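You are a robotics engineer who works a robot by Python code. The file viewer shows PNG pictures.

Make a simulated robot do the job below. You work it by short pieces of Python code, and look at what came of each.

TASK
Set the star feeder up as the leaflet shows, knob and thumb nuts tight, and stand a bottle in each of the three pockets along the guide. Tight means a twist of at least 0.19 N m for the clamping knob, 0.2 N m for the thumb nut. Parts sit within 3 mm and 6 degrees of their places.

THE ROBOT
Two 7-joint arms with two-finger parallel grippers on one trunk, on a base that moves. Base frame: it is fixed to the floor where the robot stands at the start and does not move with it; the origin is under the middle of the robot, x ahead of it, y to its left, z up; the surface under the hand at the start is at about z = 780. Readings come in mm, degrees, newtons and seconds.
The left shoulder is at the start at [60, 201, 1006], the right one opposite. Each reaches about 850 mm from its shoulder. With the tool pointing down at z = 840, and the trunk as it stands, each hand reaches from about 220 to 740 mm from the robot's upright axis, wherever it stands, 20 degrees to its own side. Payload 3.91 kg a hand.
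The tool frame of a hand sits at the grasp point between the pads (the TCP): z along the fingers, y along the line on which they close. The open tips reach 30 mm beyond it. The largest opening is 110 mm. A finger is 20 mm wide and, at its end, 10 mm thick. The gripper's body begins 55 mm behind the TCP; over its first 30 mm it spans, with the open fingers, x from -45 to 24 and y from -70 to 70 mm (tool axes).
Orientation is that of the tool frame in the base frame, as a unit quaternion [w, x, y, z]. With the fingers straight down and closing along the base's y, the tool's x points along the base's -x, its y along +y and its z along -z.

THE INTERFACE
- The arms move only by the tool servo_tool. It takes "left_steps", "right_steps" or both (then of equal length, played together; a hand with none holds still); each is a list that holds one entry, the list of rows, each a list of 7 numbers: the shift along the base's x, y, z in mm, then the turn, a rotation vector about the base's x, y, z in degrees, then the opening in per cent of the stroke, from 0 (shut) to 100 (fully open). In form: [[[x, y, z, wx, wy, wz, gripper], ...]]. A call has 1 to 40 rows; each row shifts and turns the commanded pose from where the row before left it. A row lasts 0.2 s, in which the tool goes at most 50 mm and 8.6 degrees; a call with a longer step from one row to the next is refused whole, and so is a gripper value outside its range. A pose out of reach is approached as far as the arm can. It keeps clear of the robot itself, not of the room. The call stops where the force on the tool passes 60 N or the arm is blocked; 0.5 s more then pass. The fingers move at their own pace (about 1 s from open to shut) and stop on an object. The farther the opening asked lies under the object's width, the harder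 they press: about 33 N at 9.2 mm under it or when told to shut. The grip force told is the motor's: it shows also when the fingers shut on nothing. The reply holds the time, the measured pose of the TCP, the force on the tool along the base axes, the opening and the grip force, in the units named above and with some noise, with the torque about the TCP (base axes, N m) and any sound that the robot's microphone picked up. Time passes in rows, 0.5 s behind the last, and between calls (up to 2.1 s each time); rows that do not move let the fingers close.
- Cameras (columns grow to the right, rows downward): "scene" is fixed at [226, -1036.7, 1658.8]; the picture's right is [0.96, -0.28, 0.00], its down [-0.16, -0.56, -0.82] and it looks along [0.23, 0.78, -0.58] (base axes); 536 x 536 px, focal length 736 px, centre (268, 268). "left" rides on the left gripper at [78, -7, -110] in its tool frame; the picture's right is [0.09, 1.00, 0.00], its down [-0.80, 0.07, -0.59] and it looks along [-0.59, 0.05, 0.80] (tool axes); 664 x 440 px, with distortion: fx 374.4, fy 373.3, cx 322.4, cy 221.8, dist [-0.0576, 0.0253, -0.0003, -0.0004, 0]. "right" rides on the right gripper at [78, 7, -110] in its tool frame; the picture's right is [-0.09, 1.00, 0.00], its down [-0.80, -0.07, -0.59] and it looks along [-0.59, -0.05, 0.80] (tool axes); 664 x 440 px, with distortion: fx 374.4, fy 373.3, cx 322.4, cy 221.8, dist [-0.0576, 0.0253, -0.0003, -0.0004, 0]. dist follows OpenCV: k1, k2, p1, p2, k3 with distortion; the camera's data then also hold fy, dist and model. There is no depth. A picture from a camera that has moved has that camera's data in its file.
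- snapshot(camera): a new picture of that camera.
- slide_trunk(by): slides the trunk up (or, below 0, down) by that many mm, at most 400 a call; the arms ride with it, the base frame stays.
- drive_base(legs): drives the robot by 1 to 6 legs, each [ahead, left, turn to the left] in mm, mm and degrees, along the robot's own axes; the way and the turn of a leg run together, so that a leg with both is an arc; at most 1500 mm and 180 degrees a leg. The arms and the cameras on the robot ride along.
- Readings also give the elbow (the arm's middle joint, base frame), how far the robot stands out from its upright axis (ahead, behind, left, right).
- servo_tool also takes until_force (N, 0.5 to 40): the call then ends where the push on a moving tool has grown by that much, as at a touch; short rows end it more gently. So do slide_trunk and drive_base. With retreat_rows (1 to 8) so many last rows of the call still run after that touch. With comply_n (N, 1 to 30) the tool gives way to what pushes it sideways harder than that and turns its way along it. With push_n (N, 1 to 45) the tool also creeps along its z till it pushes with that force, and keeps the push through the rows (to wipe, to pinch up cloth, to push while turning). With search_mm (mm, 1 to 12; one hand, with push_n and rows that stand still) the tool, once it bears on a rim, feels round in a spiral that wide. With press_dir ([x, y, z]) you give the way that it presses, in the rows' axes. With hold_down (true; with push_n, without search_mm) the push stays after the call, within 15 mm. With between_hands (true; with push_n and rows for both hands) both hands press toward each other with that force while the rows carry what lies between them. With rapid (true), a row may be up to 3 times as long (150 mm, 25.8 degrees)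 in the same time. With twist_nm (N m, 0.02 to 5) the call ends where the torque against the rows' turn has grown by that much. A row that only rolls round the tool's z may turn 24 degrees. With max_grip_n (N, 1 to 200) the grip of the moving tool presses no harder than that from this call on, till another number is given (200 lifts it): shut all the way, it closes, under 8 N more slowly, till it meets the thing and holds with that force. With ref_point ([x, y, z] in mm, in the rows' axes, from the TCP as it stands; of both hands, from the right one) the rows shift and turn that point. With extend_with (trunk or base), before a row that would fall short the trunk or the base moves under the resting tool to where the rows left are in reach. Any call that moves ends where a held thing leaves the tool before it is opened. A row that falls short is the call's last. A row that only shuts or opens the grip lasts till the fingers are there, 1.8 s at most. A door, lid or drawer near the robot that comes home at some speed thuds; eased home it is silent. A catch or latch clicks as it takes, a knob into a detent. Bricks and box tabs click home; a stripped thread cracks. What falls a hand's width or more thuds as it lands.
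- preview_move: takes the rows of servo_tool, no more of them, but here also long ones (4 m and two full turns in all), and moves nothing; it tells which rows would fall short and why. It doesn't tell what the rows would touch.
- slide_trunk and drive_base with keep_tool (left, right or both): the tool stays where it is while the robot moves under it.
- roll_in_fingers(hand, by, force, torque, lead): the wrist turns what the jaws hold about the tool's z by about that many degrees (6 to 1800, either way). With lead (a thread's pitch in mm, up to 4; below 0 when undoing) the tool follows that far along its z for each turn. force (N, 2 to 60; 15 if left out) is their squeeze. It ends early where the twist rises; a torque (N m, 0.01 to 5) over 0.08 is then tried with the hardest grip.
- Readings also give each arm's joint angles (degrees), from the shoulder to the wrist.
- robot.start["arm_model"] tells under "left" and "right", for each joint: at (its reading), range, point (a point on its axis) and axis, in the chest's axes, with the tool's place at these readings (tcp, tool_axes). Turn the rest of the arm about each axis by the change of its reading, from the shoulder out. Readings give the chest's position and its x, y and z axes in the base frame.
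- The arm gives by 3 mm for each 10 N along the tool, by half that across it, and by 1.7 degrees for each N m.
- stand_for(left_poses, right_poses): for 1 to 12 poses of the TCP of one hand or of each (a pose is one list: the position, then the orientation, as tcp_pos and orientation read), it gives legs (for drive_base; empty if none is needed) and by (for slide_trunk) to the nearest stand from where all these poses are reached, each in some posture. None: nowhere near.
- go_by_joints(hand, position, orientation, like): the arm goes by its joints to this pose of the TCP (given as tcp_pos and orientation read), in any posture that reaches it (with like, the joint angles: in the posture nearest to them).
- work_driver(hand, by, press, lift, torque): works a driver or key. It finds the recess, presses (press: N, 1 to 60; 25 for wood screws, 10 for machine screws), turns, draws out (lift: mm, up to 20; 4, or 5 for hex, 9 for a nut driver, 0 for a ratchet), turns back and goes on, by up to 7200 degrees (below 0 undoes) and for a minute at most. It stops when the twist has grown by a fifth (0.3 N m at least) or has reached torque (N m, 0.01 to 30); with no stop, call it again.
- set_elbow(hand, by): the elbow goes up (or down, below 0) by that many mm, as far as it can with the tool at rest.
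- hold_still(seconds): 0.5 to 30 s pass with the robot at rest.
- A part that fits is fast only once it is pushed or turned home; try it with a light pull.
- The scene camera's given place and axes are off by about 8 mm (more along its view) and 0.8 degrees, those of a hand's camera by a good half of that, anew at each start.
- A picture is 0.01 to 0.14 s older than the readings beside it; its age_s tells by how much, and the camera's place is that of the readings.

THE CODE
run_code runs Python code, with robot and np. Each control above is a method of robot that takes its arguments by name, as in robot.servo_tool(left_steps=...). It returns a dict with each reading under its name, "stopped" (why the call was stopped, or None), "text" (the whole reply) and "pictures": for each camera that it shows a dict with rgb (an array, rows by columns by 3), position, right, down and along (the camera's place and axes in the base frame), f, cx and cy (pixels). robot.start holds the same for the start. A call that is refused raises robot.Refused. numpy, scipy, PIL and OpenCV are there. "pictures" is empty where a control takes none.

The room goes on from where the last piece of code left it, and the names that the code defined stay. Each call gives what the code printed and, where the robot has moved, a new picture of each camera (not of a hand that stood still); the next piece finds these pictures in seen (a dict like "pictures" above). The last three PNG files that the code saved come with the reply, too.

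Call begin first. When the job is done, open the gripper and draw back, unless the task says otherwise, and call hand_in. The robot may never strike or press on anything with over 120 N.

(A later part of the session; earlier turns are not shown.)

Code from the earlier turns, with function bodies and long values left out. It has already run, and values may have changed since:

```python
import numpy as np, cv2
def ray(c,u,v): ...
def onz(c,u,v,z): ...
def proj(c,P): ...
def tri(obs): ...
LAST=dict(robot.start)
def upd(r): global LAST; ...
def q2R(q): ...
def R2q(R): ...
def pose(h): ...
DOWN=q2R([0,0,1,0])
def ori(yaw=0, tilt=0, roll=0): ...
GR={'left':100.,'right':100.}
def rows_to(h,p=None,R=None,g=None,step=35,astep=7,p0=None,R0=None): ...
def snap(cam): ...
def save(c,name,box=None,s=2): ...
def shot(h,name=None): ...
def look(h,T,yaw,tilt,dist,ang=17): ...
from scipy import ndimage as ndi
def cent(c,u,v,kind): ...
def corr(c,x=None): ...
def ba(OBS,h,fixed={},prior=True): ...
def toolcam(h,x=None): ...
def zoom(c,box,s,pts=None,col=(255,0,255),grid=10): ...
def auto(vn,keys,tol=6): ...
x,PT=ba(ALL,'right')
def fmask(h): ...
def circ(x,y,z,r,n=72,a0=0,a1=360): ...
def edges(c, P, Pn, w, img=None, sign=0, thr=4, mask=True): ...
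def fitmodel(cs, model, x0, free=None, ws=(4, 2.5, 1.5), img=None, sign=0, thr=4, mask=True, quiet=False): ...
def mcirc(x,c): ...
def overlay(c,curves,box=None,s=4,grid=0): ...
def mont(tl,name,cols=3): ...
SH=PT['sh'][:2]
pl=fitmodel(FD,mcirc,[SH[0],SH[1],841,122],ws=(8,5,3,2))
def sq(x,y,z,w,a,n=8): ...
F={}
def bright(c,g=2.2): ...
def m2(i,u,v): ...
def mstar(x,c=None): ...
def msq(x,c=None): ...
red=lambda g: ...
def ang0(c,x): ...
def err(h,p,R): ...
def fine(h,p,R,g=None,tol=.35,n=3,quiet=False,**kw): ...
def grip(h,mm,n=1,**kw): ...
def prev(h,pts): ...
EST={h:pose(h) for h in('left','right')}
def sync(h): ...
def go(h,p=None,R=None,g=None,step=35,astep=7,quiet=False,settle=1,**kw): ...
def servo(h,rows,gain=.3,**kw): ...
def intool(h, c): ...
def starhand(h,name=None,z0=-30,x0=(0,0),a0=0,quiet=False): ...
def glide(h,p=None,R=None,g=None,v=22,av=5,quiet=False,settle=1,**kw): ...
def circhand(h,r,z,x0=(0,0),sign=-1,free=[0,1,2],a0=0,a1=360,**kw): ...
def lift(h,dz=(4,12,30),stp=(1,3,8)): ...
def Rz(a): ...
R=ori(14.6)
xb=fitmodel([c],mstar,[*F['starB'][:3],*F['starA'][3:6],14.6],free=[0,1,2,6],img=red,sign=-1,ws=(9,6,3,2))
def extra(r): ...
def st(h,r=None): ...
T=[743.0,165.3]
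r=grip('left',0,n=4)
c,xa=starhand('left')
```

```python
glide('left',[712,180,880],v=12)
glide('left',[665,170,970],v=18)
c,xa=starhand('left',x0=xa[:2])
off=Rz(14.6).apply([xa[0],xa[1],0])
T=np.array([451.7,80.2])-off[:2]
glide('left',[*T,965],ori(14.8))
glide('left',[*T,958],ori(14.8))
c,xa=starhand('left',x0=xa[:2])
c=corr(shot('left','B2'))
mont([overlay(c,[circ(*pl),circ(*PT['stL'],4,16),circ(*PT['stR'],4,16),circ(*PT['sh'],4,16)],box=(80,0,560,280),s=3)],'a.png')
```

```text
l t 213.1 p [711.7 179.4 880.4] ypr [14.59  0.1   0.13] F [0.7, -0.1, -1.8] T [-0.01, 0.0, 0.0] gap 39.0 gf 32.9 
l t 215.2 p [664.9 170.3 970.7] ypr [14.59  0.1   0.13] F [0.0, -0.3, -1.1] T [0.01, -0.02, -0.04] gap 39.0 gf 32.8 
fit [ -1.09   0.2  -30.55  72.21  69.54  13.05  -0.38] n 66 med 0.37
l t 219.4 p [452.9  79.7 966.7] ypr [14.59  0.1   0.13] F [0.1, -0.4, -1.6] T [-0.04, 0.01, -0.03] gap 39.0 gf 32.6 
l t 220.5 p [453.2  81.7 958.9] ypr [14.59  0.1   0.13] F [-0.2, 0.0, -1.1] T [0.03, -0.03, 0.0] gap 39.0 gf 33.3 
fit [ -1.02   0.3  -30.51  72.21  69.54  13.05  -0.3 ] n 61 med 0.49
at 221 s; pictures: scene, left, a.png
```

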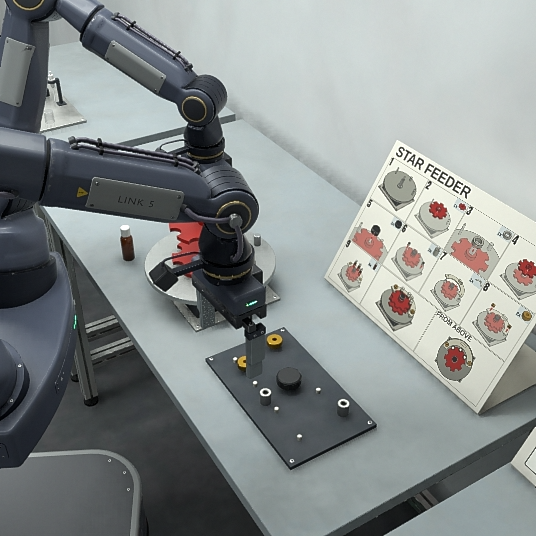

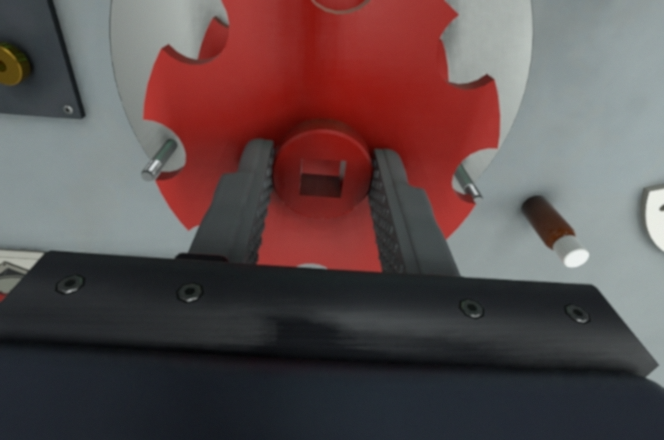

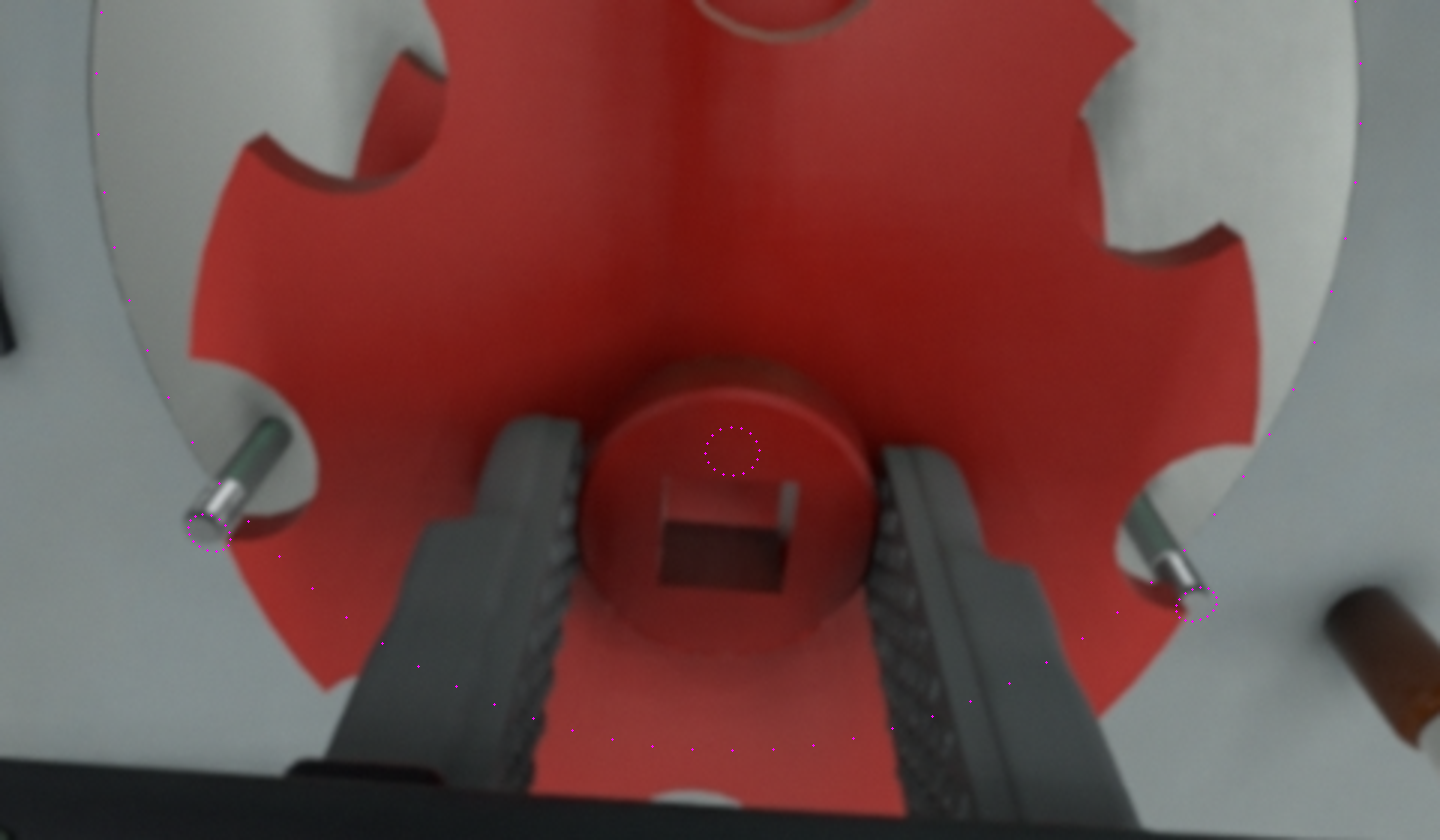

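```python
T=T+[-.7,-.8]
r=go('left',[*T,935],step=3,until_force=4);extra(r)
c=shot('left');t1=zoom(c,(270,130,370,230),7,grid=10)
r=go('left',[*T,905],step=1.2,until_force=7);extra(r)
c=shot('left');t2=zoom(c,(270,130,370,230),7,grid=10)
mont([t1,t2],'a.png')
```

```text
l t 222.5 p [452.9  77.9 934.3] ypr [14.59  0.1   0.13] F [-0.5, -1.0, -2.2] T [0.0, -0.03, -0.02] gap 39.0 gf 33.1 
l t 226.7 p [451.8  78.8 916.5] ypr [14.59  0.1   0.13] F [0.0, 0.4, -1.8] T [0.01, 0.0, 0.01] gap 39.0 gf 32.4 | stopped in row 19 (left hand): the force on the tool changed by as much as was asked
at 227 s; pictures: scene, left, a.png
```

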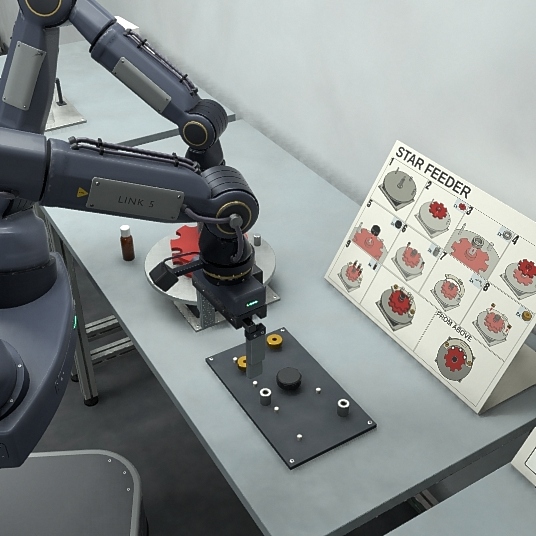

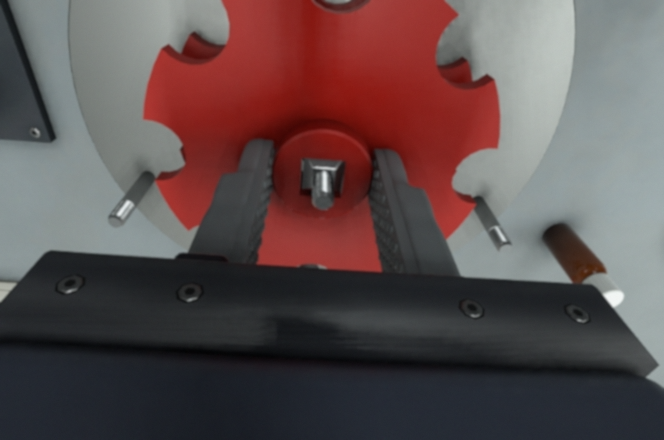

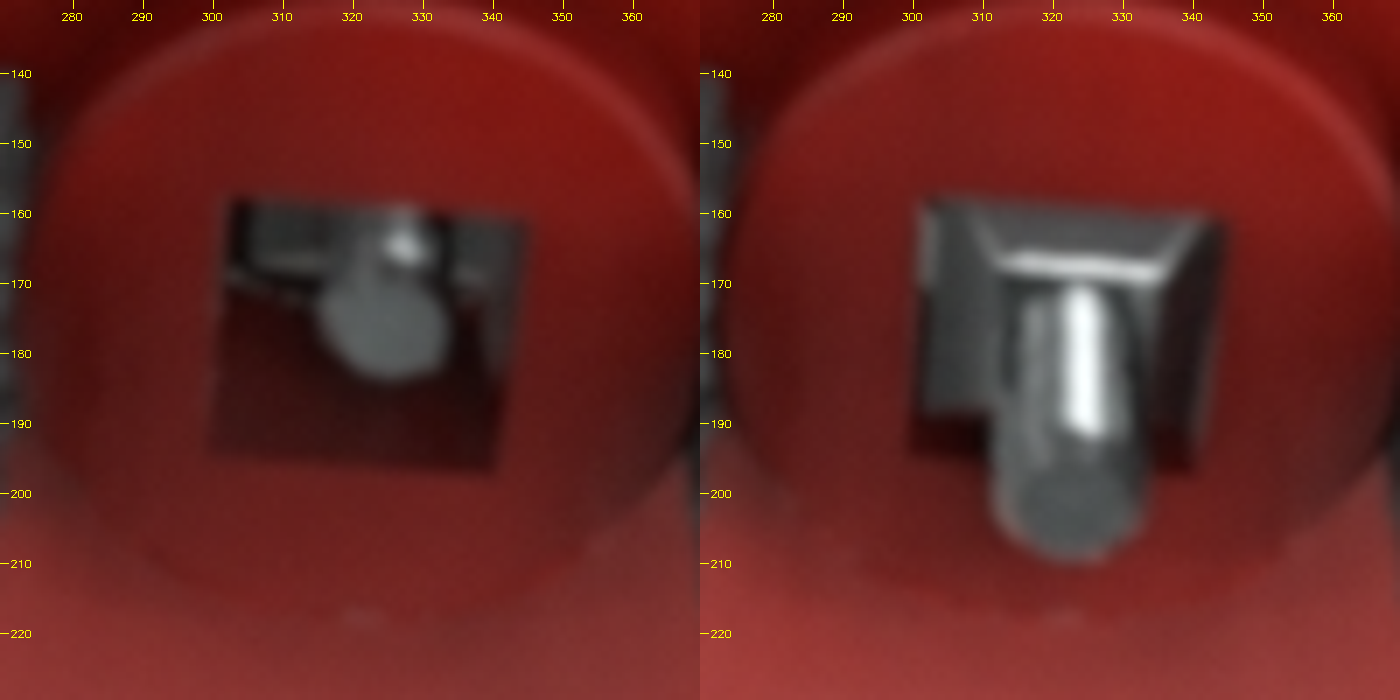

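```python
grip('left',56,n=2)
c,xa=starhand('left');print('star plate z',pose('left')[0][2]+xa[2])
glide('left',[452,79.5,985],v=15)
glide('left',[520,300,1020],v=35)
r=upd(robot.drive_base(legs=[[0,0,12]]));print(r['stopped'],r['robot x, y, heading'])
sync('left');sync('right');st('left');st('right')
glide('right',[509.4,-228.3,865],ori(14.6),g=55,v=30)
c=corr(shot('right','K1'))
k=fitmodel([c],mcirc,F['knob'],free=[0,1],thr=1.5,sign=-1)
mont([overlay(bright(c),[circ(*k),circ(*k[:2],787,20)],s=6)],'a.png')
```

```text
l t 227.7 p [451.   79.4 916.2] ypr [14.59  0.1   0.13] F [-0.4, -0.1, -0.4] T [0.01, -0.01, 0.0] gap 56.1 gf 0.0 
fit [ -0.46   1.04 -30.91  72.21  69.54  13.05  -0.17] n 71 med 0.33
star plate z 885.2947775046694
l t 230.4 p [452.1  77.8 985.1] ypr [14.59  0.1   0.13] F [-0.3, 0.4, 0.3] T [-0.03, 0.0, -0.01] gap 56.1 gf 0.0 
l t 233.9 p [ 518.   299.6 1018.5] ypr [14.59  0.1   0.13] F [0.3, -0.7, -0.3] T [-0.05, -0.02, 0.0] gap 56.1 gf 0.1 
None [-1.5, 0.4, -0.4]
l t 235.1 p [ 445.9  401.2 1020. ] ypr [27.07 -0.31 -0.19] F [-1.3, -0.2, 0.0] T [0.01, 0.01, -0.01] gap 56.1 gf 0.0 
r t 235.1 p [ 449.3 -221.9  999.7] ypr [29.55  0.11  0.03] F [-0.4, -0.6, 1.2] T [0.02, 0.01, -0.01] gap 109.5 gf 0.1 
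r t 237.3 p [ 509.1 -228.7  865.4] ypr [14.48  0.14 -0.21] F [-0.1, 0.7, 0.0] T [0.01, -0.04, 0.02] gap 60.6 gf 0.1 
fit [ 509.85 -229.44  809.72   17.73] n 63 med 0.21
at 237 s; pictures: scene, right, left, a.png
```

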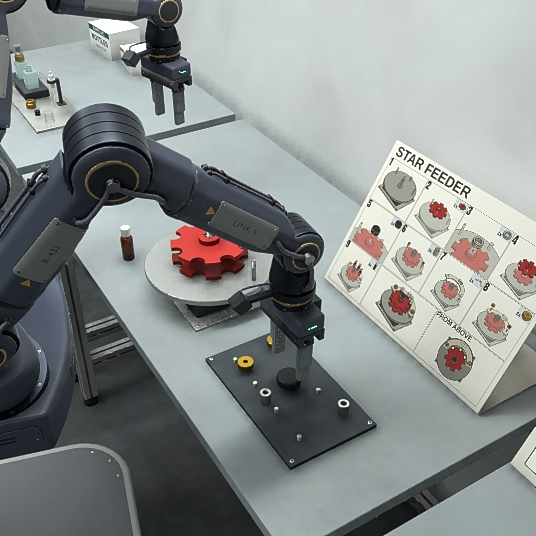

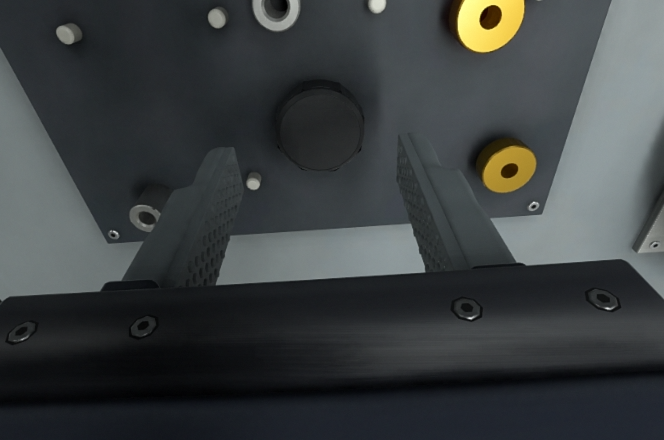

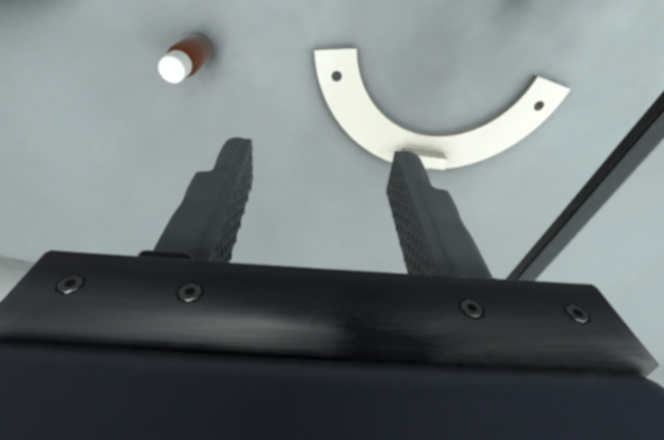

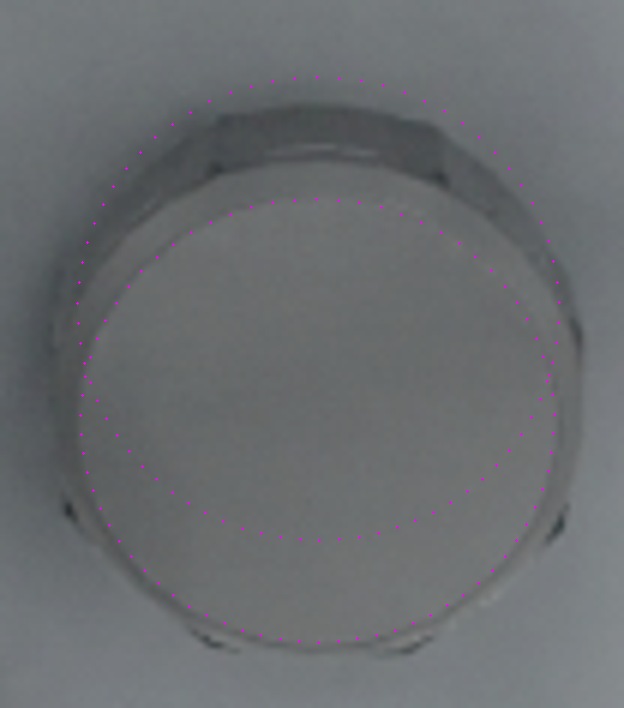

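```python
T=np.array([509.7,-228.9])-Rz(14.6).apply([0,.8,0])[:2]
glide('right',[*T,845],ori(14.6),g=50)
r=go('right',[*T,824],step=2.5,until_force=4);extra(r)
r=grip('right',0,n=4);extra(r)
c,x=circhand('right',17.7,-14.5,thr=1.5);t1=overlay(bright(c),[circ(*x)],s=5)
lift('right')
c,x=circhand('right',17.7,-14.5,thr=1.5);KN=x
mont([t1,overlay(bright(c),[circ(*x)],s=5)],'a.png')
```

```text
r t 238.2 p [ 511.  -230.8  845.6] ypr [14.48  0.24 -0.08] F [0.0, 0.8, -0.4] T [0.03, 0.0, 0.03] gap 54.8 gf 0.0 
r t 240.3 p [ 510.1 -231.   825. ] ypr [14.48  0.24 -0.08] F [0.0, -0.3, -0.3] T [-0.02, 0.0, -0.03] gap 54.8 gf 0.0 
r t 241.9 p [ 510.3 -230.5  824.8] ypr [14.59 -0.08 -0.24] F [-1.0, 0.0, 0.1] T [-0.02, -0.01, 0.0] gap 39.1 gf 33.0 
fit [ -1.76   1.   -13.39  17.7 ] n 35 med 0.57
r t 243.2 p [ 510.8 -229.7  827.4] ypr [14.59 -0.08 -0.24] F [-0.7, 0.3, -0.1] T [0.01, -0.03, -0.01] gap 39.1 gf 33.1 
r t 244.5 p [ 510.8 -229.6  840.4] ypr [14.59 -0.08 -0.24] F [0.6, -0.9, -0.5] T [-0.03, 0.01, 0.01] gap 39.1 gf 33.2 
r t 245.8 p [ 510.8 -230.7  870.7] ypr [14.7  -0.08 -0.24] F [-0.6, 0.1, -0.4] T [0.0, -0.05, -0.04] gap 39.1 gf 33.5 
fit [ -1.71   0.93 -15.63  17.7 ] n 32 med 0.24
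at 246 s; pictures: scene, right, a.png
```

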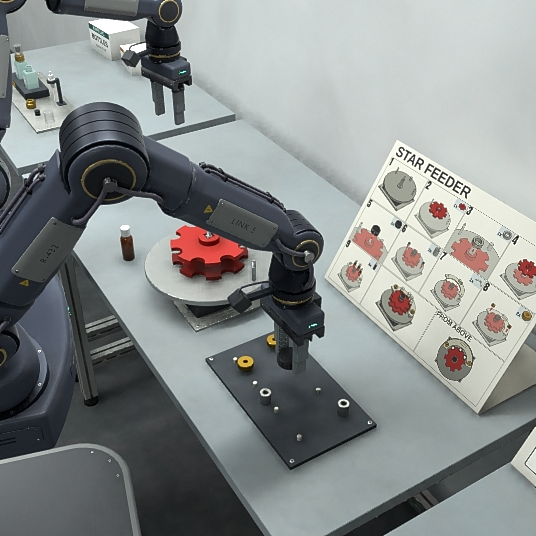

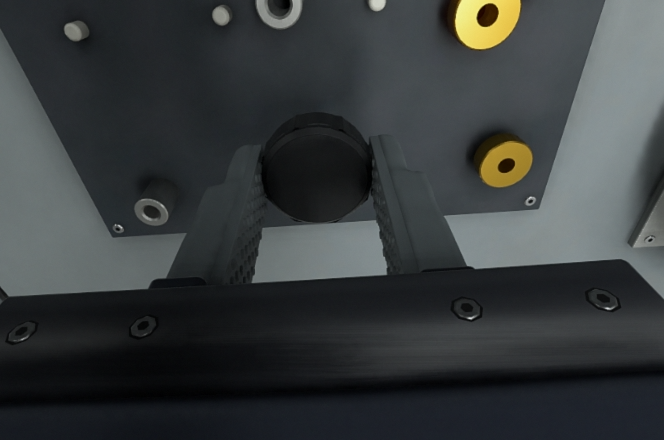

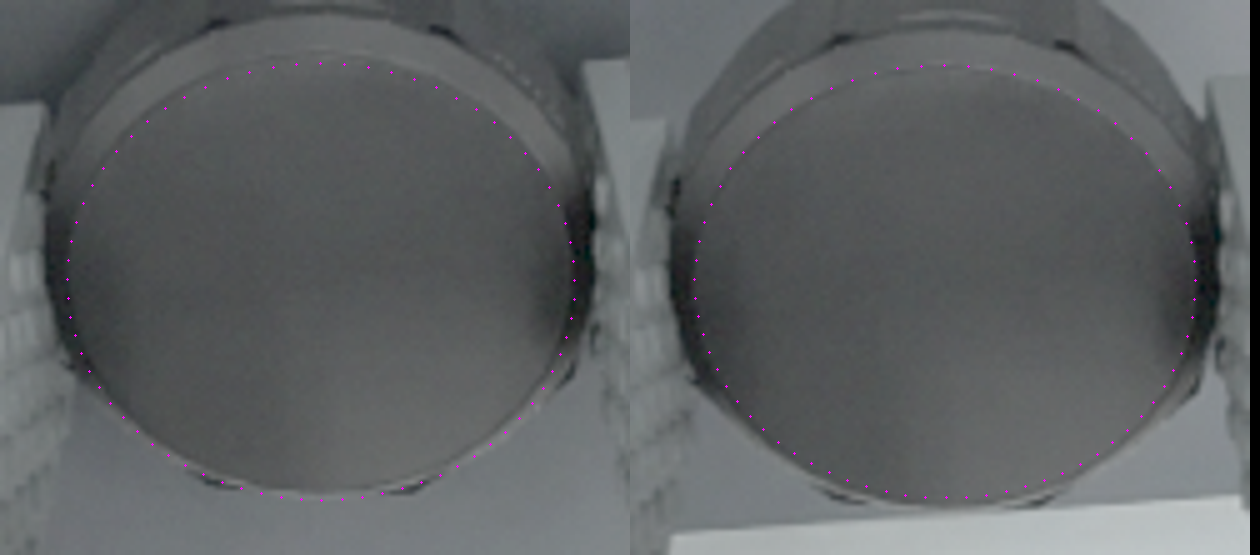

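```python
glide('right',[490,-225,880],ori(14.6))
tl=[];AX=[]
for yw in(-45,-105,-45,15,75,135,75,15):
    glide('right',None,ori(yw),av=8,settle=2,quiet=True)
    c=shot('right');c['tp'],c['tR']=pose('right');AX.append(c);print(yw,c['tp'],LAST['right_joint angles'])
    tl.append(zoom(c,(0,0,664,290),1,proj(corr(c),[PT[k] for k in('p1','p2','p3','p4','p5','n1','n2','sA','sB','sC','sD')]),grid=0))
mont(tl,'a.png',2)
```

```text
r t 246.8 p [ 489.6 -226.2  879.7] ypr [14.59  0.11  0.01] F [0.2, 0.8, 0.1] T [0.01, 0.01, -0.01] gap 39.1 gf 32.4 
-45 [ 489.1 -223.4  879.4] [-19.4, 36.1, -25.6, 95.9, -7.1, 49.9, 47.3]
-105 [ 489.3 -223.5  879.9] [-29.2, 40.2, -40.7, 95.7, 6.1, 50.2, 97.4]
-45 [ 489.4 -223.   879.8] [-19.0, 36.3, -25.3, 95.4, -6.7, 50.7, 47.2]
15 [ 488.4 -225.5  881.1] [-8.7, 34.2, -10.9, 95.5, -17.5, 52.2, -4.4]
75 [ 490.8 -224.2  880.3] [1.2, 33.9, 2.9, 95.4, -26.6, 54.2, -57.8]
135 [ 490.1 -225.4  879.8] [9.9, 34.6, 15.3, 95.7, -35.1, 57.1, -111.4]
75 [ 490.1 -225.   879.4] [0.8, 34.0, 2.7, 95.3, -27.0, 54.6, -57.2]
15 [ 489.4 -225.3  879.3] [-8.7, 34.3, -10.6, 95.5, -18.0, 52.1, -4.1]
at 270 s; pictures: scene, right, a.png
```

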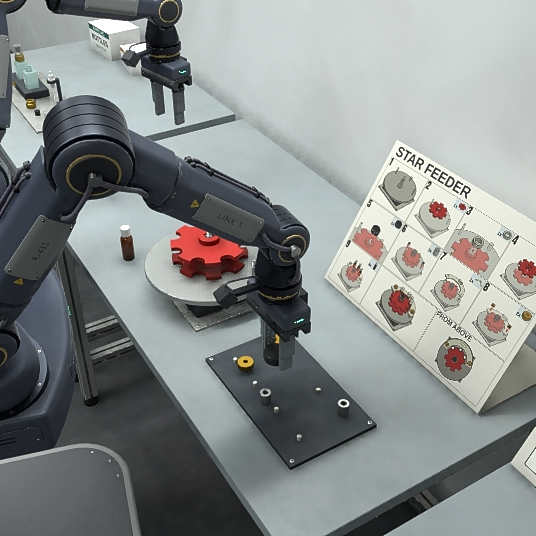

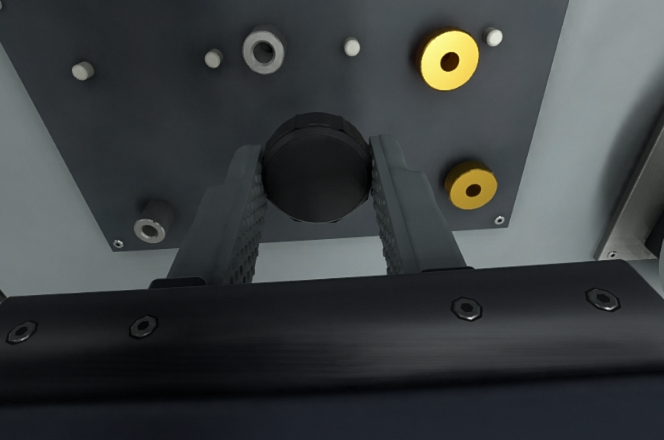

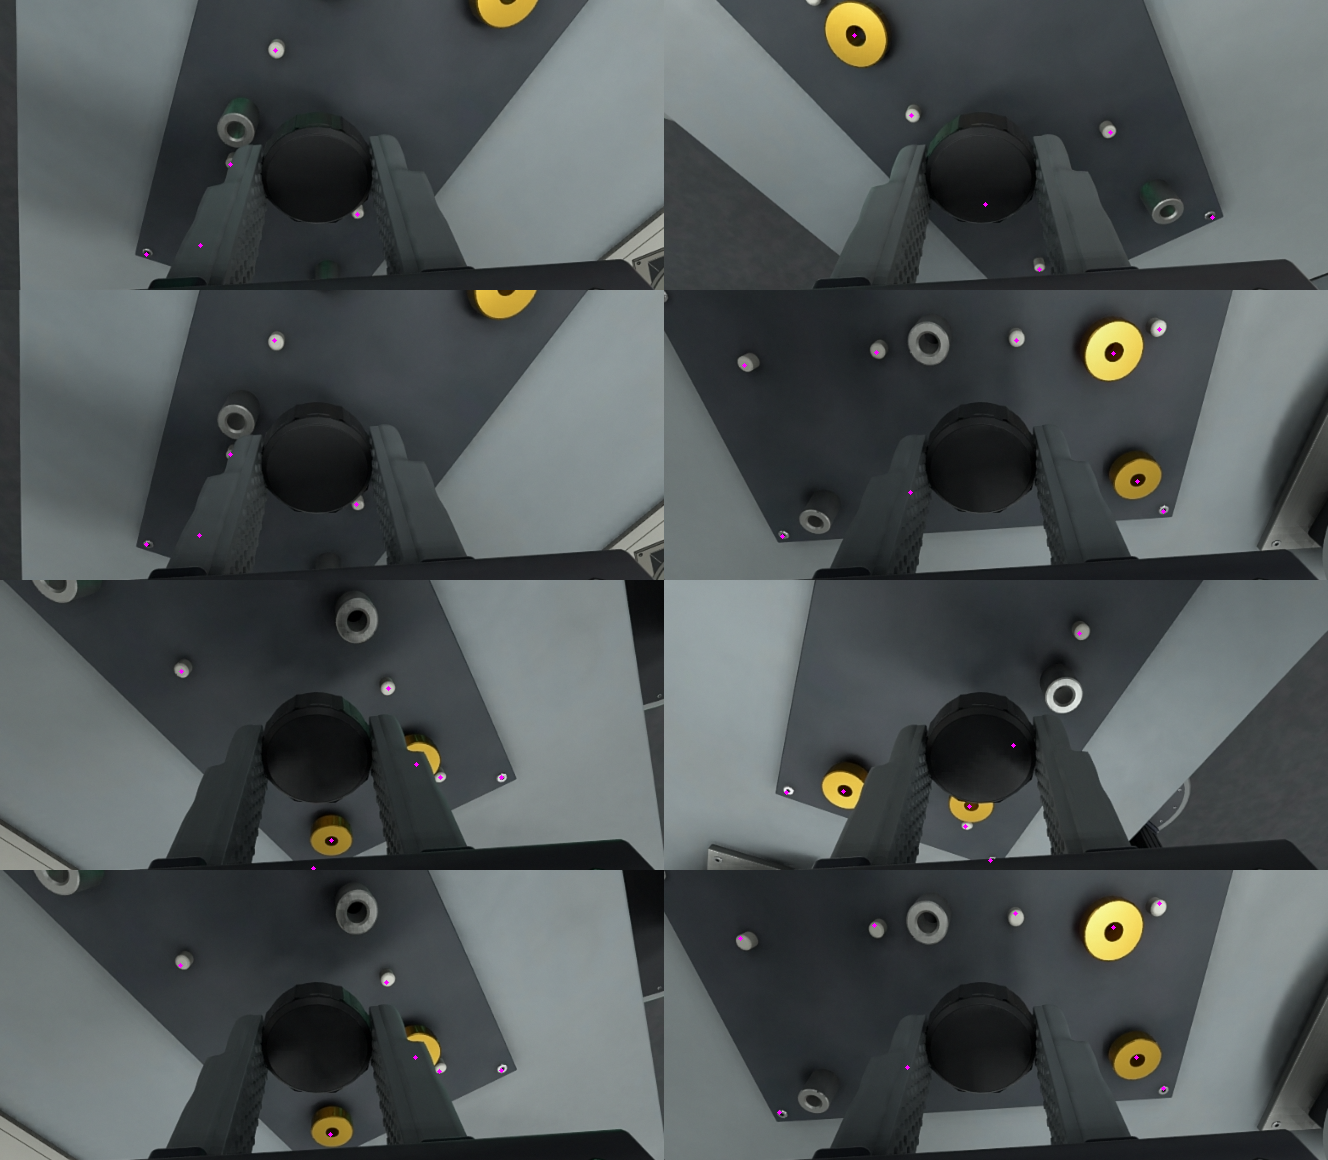

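```python
glide('right',[510.5,-230,835],ori(14.6))
r=go('right',[510.5,-230,818],step=1.2,until_force=3);extra(r)
assert r['stopped']
grip('right',48,n=2)
def knobfit(z=None,x0=(0,.8)):
    c=intool('right',shot('right'));c.pop('h')
    z=809.7-pose('right')[0][2] if z is None else z
    x=fitmodel([bright(c)],lambda x,c:(circ(*x,90),circ(x[0],x[1],x[2],x[3]+.3,90)),[*x0,z,17.7],free=[0,1,2],ws=(5,3,1.5),thr=1.5,sign=-1)
    return c,x
c,x=knobfit(x0=(-1.7,.9));mont([overlay(bright(c),[circ(*x)],s=5)],'a.png')
```

```text
r t 271.3 p [ 510.1 -230.7  834.5] ypr [14.93  0.03 -0.23] F [0.0, 0.9, -0.4] T [0.0, 0.01, 0.01] gap 39.1 gf 32.9 
r t 274.3 p [ 510.  -229.2  823.6] ypr [14.93 -0.08 -0.24] F [-0.7, 0.1, -0.6] T [-0.05, 0.0, -0.02] gap 39.1 gf 32.4 | stopped in row 12 (right hand): the force on the tool changed by as much as was asked
r t 275.2 p [ 510.6 -229.8  824.3] ypr [14.48  0.03 -0.23] F [0.3, 0.6, -0.1] T [-0.01, -0.02, 0.04] gap 47.9 gf 0.0 
fit [ -1.55   0.24 -14.32  17.7 ] n 47 med 0.3
at 275 s; pictures: scene, right, a.png
```

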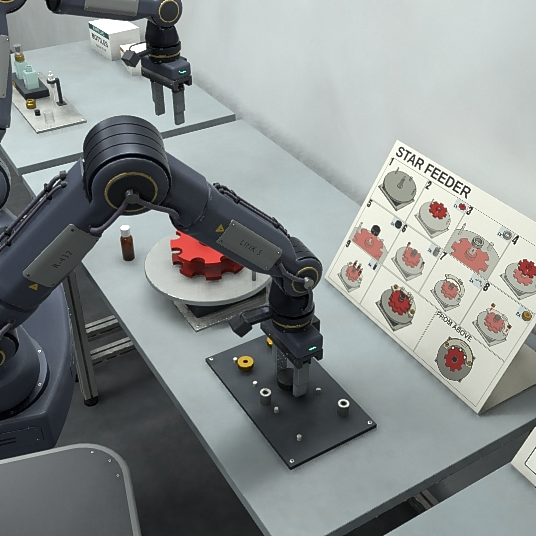

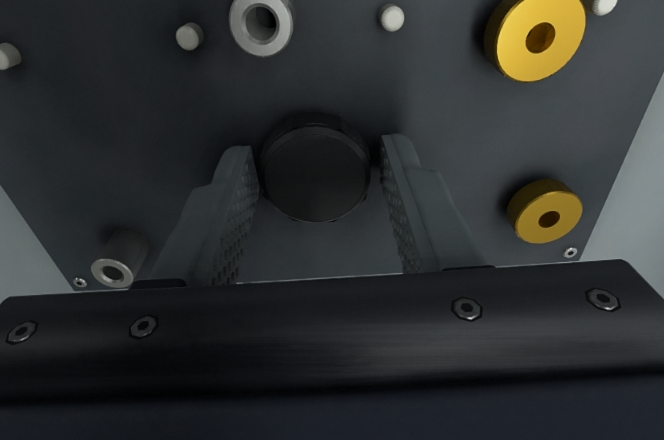

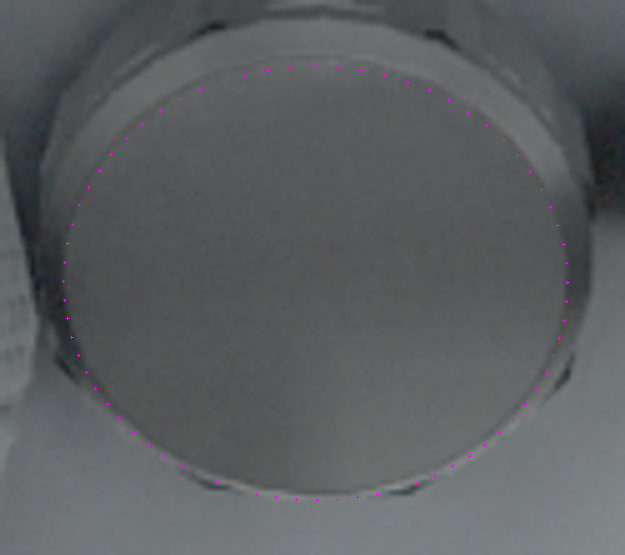

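```python
def darkline(g):
    g=g.mean(2);return np.cumsum(np.zeros_like(g),0)+g
def ridgefit(c,x0,free,w=3,n=90,sgn=-1,sig=1.0):
    # fit circle to a thin dark line
    g=c['rgb'].astype(float).mean(2);L=ndi.gaussian_laplace(g,sig)*(-sgn)
    L=np.clip(L,-1.5,1.5)
    x=np.array(x0,float);best=(-1e9,None)
    for dx in np.arange(-w,w+.01,.15):
        for dy in np.arange(-1.5,1.51,.15):
            for dr in np.arange(-.3,.31,.1):
                q=proj(c,circ(x[0]+dx,x[1]+dy,x[2],x[3]+dr,n));s=ndi.map_coordinates(L,[q[:,1],q[:,0]],order=1).mean()
                if s>best[0]:best=(s,x+[dx,dy,0,dr])
    return best[1]
def knobfit(z,x0=(0,.6)):
    c=intool('right',shot('right'));c.pop('h');x=ridgefit(bright(c),[*x0,z,17.7],None);print('knob',x);return c,x
c,x=knobfit(809.7-pose('right')[0][2]);t1=overlay(bright(c),[circ(*x)],s=5)
d=Rz(14.6).apply([x[0],x[1]-.8,0])
go('right',EST['right'][0]+d,settle=2)
c,x=knobfit(809.7-pose('right')[0][2])
mont([t1,overlay(bright(c),[circ(*x)],s=5)],'a.png')
```

```text
knob [ -2.1    0.15 -14.6   17.6 ]
r t 275.9 p [ 508.5 -230.8  824.5] ypr [14.48  0.03 -0.23] F [0.4, 0.6, 0.4] T [0.0, 0.02, 0.01] gap 47.9 gf 0.0 
knob [  0.45   0.75 -14.8   17.7 ]
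at 276 s; pictures: scene, a.png
```

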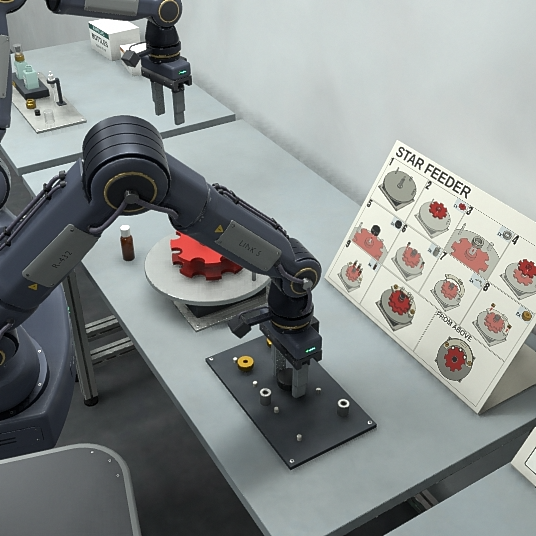

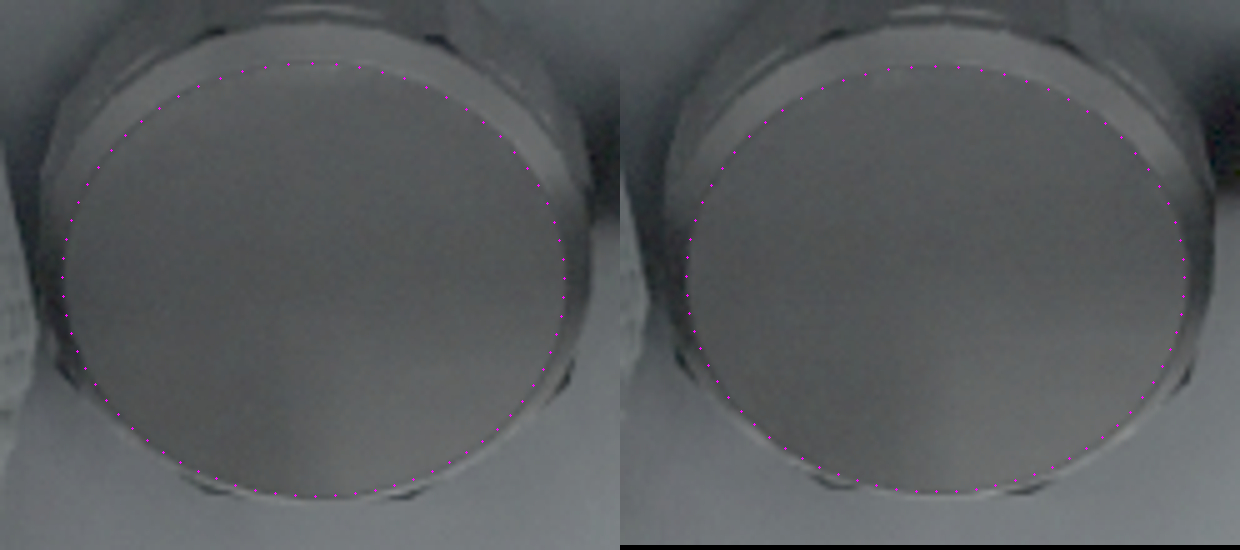

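```python
r=grip('right',0,n=4);extra(r)
lift('right')
c,KN=knobfit(-14.8)
glide('right',[500,-200,975],ori(14.6))
glide('right',[451.6,79.3,972],ori(14.6),v=30)
glide('right',[451.6,79.3,957],ori(14.6),settle=2)
c,KN=knobfit(-14.8)
def shaft_from_star(h,z=885.0,name=None):
    c=corr(shot(h,name))
    xs=fitmodel([c],mstar,[*SH,z,*F['starA'][3:6],14.6],free=[0,1,2,6],img=red,sign=-1,ws=(5,3,2))
    return c,xs
c,xs=shaft_from_star('right')
mont([overlay(c,[mstar(xs)[0],circ(*PT['stL'],4,16),circ(*PT['stR'],4,16),circ(*PT['sh'],4,16)],box=(100,0,560,300),s=3)],'a.png')
```

```text
r t 277.3 p [ 508.6 -230.4  824. ] ypr [14.48  0.14 -0.21] F [1.1, -0.2, 0.1] T [0.02, 0.01, 0.03] gap 39.0 gf 33.3 
r t 278.6 p [ 508.5 -230.5  827.8] ypr [14.48  0.14 -0.21] F [-0.1, 1.1, -0.1] T [0.02, 0.04, -0.01] gap 39.0 gf 32.8 
r t 279.9 p [ 508.  -229.7  841.2] ypr [14.48  0.14 -0.21] F [-0.3, -0.2, 0.4] T [0.03, -0.04, 0.0] gap 39.0 gf 32.4 
r t 281.2 p [ 509.2 -229.5  870. ] ypr [14.48  0.14 -0.21] F [-0.2, 0.0, -0.5] T [0.0, 0.0, -0.01] gap 39.0 gf 32.9 
knob [  0.6    0.75 -14.8   17.6 ]
r t 283.1 p [ 499.6 -200.3  976.2] ypr [14.95 -0.14  0.21] F [-0.7, 0.2, -1.2] T [-0.01, -0.02, -0.04] gap 39.0 gf 32.8 
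r t 287.1 p [452.5  79.  972. ] ypr [14.95 -0.14  0.21] F [0.3, 1.4, -0.8] T [0.0, -0.04, 0.0] gap 39.0 gf 32.9 
r t 288.2 p [451.9  77.2 956. ] ypr [14.48 -0.13  0.1 ] F [0.1, -0.7, -0.9] T [0.02, 0.0, 0.0] gap 39.0 gf 33.1 
knob [  0.75   0.75 -14.8   17.7 ]
fit [451.16  81.07 885.68  72.21  69.54  13.05  14.61] n 63 med 0.35
at 288 s; pictures: scene, right, a.png
```

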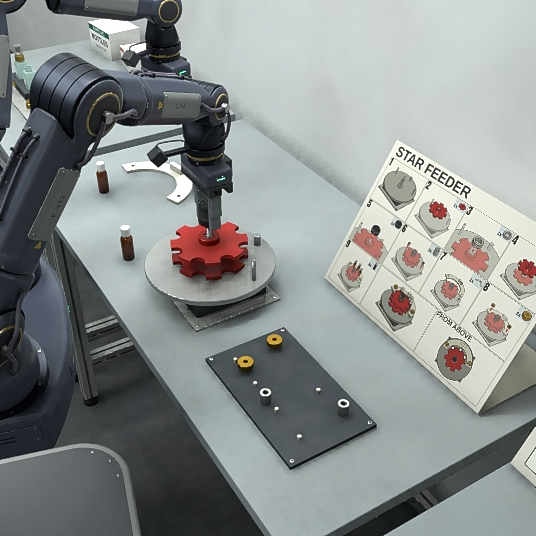

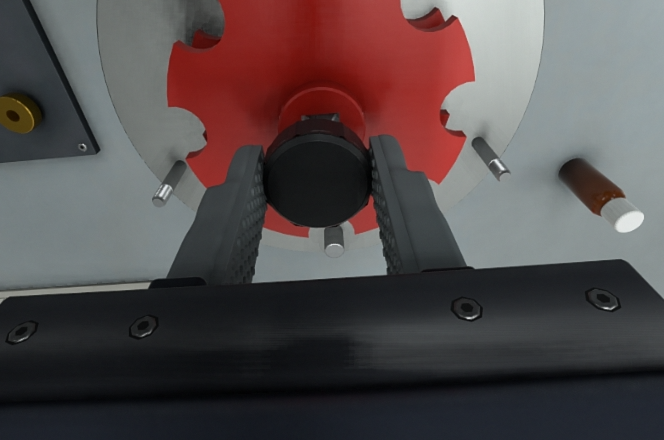

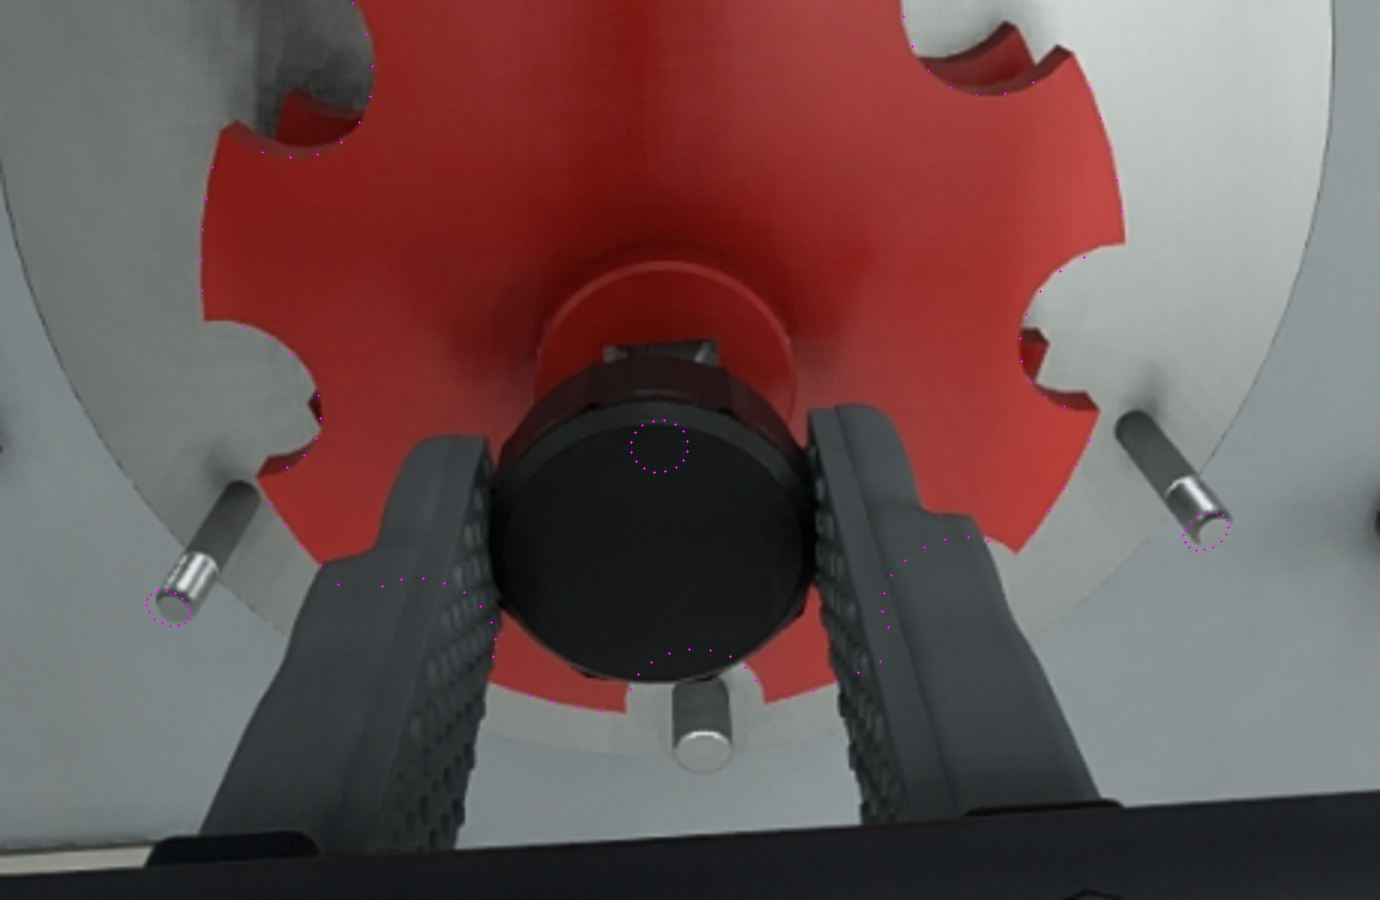

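```python
def align(h,part,target,tol=.5,n=5,gain=.8):
    # part: xy in tool(up) frame ; target(): xy in base frame from a fresh picture
    for i in range(n):
        t=np.array(target());p,R=pose(h)
        q=p+(R*DOWN.inv()).apply(part)
        e=t[:2]-q[:2];print('  err',e)
        if np.linalg.norm(e)<tol: return e
        if i==n-1: return e
        assert np.linalg.norm(e)<7
        go(h,EST[h][0]+[*(e*gain),0],settle=2,quiet=True)
    return e
def star_xy(h,z=885.3):
    c=corr(shot(h));return fitmodel([c],mstar,[*SH,z,*F['starA'][3:6],14.6],free=[0,1,6],img=red,sign=-1,ws=(5,3,2),quiet=True)[:2]
align('right',[.7,.75,-36],lambda:star_xy('right'))
r=go('right',EST['right'][0]+[0,0,-22],step=1,until_force=4);extra(r)
align('right',[.7,.75,-36],lambda:star_xy('right'),n=1)
c,x=knobfit(-14.8)
```

```text
err [-1.23  2.89]
  err [-1.42 -0.74]
  err [0.58 0.3 ]
  err [0.54 0.2 ]
  err [-0.37 -0.77]
r t 295.7 p [451.1  80.  938.9] ypr [14.48 -0.13  0.1 ] F [1.2, -1.1, -0.5] T [0.0, 0.03, 0.01] gap 39.0 gf 33.1 | stopped in row 21 (right hand): the force on the tool changed by as much as was asked
  err [ 0.43 -1.91]
knob [  0.45   0.45 -14.8   17.4 ]
at 296 s; pictures: scene, right
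```

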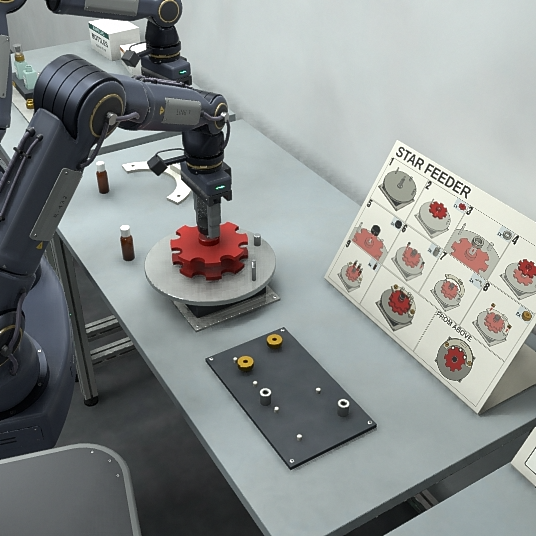

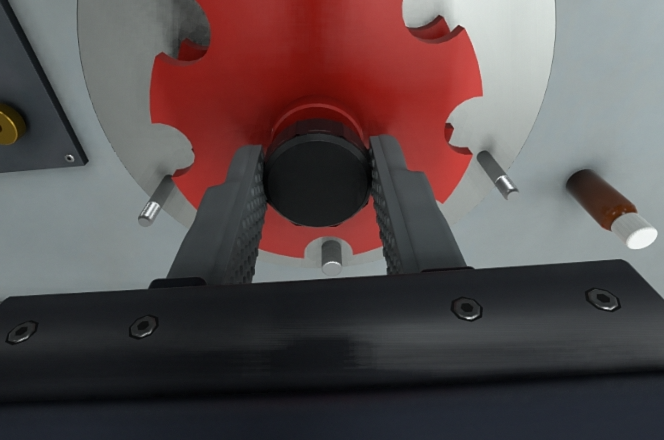

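```python
go('right',EST['right'][0]+[.2,-1.2,0],settle=2)
align('right',[.7,.75,-36],lambda:star_xy('right'),n=1)
r=servo('right',[[0]*7]*3+[[0,0,0,0,0,-12,0]]*10,push_n=5,twist_nm=.15);st('right');print(r['text'])
```

```text
r t 296.3 p [451.1  80.  938.9] ypr [14.48 -0.13  0.1 ] F [-0.1, 2.1, -0.8] T [0.0, 0.02, -0.01] gap 39.0 gf 33.0 
  err [ 0.43 -1.9 ]
r t 299.4 p [450.9  79.  939.4] ypr [-105.11    0.25    0.05] F [1.1, 2.8, 4.9] T [0.14, -0.04, 0.02] gap 39.0 gf 32.9 
time: 299.4
left_tcp_pos: [445.9, 400.9, 1020.5]
left_orientation: [0.002, -0.234, 0.972, -0.001]
left_contact_force: [-0.4, 0.9, 0.1]
left_ft_torque: [0.01, 0.01, -0.01]
left_finger_gap: 56.1
left_grip_force: 0.1
left_joint angles: [2.4, 15.8, -18.2, 84.0, -14.4, 74.1, 10.7]
left_elbow: [156.2, 315.4, 1308.5]
right_tcp_pos: [450.9, 79.0, 939.4]
right_orientation: [-0.001, 0.794, 0.608, 0.002]
right_contact_force: [1.1, 2.8, 4.9]
right_ft_torque: [0.14, -0.04, 0.02]
right_finger_gap: 39.0
right_grip_force: 32.9
right_joint angles: [-57.6, 52.4, -31.5, 79.3, 9.0, 64.8, 134.6]
right_elbow: [202.1, -57.6, 1275.0]
right joints allow a turn about the tool's z of: [70.0, -350.0]
trunk travel left (down, up): [-450.0, 140.0]
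robot x, y, heading: [-1.5, 0.4, -0.4]
stands out: [511.0, 287.0, 465.0, 296.0]
chest position: [1.7, 2.7, 1005.7]
chest axes: [[1.0, -0.0057, -0.0016], [0.0057, 1.0, -0.0016], [0.0016, 0.0015, 1.0]]
stops so far: 1
at 299 s; pictures: scene, right
```

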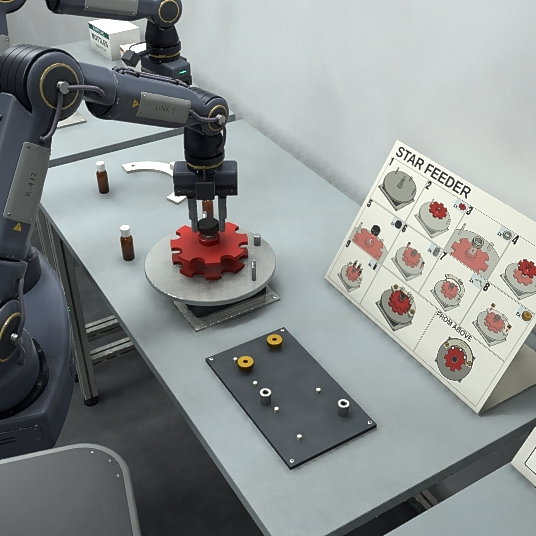

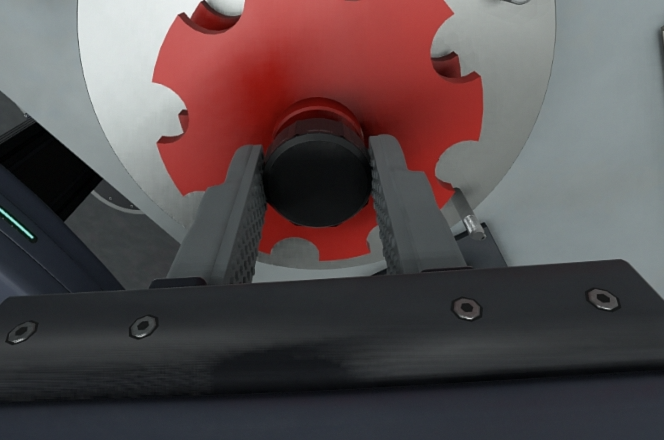

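```python
go('right',EST['right'][0]+[0,0,.8],quiet=True)
grip('right',52,n=2)
glide('right',[451.2,79.3,939],ori(30),av=8)
def roll(h,by,**kw):
    r=upd(robot.roll_in_fingers(hand=h,by=by,**kw));sync(h);GR[h]=r[h+'_finger_gap']/1.1;st(h);extra(r);return r
r=roll('right',360,force=15,torque=.3,lead=1.25)
c,x=knobfit(-14.8)
mont([overlay(bright(c),[circ(*x)],s=5)],'a.png')
```

```text
r t 301.2 p [450.6  79.3 939.8] ypr [-105.37    0.      0.  ] F [0.0, -0.2, 0.0] T [0.02, 0.01, 0.01] gap 51.7 gf 0.1 
r t 306.9 p [450.7  78.6 936.5] ypr [29.66 -0.16 -0.28] F [0.4, 0.2, 0.1] T [-0.01, 0.0, -0.01] gap 51.7 gf 0.1 
r t 326.1 p [451.4  80.  935.5] ypr [-150.23   -0.25    0.05] F [-0.5, 0.1, 0.2] T [0.0, -0.01, -0.03] gap 59.0 gf 0.2 
  >> fingers rolled: 360.0 | strokes: 3
knob [ -0.3   1.2 -14.8  18. ]
at 326 s; pictures: scene, right, a.png
```

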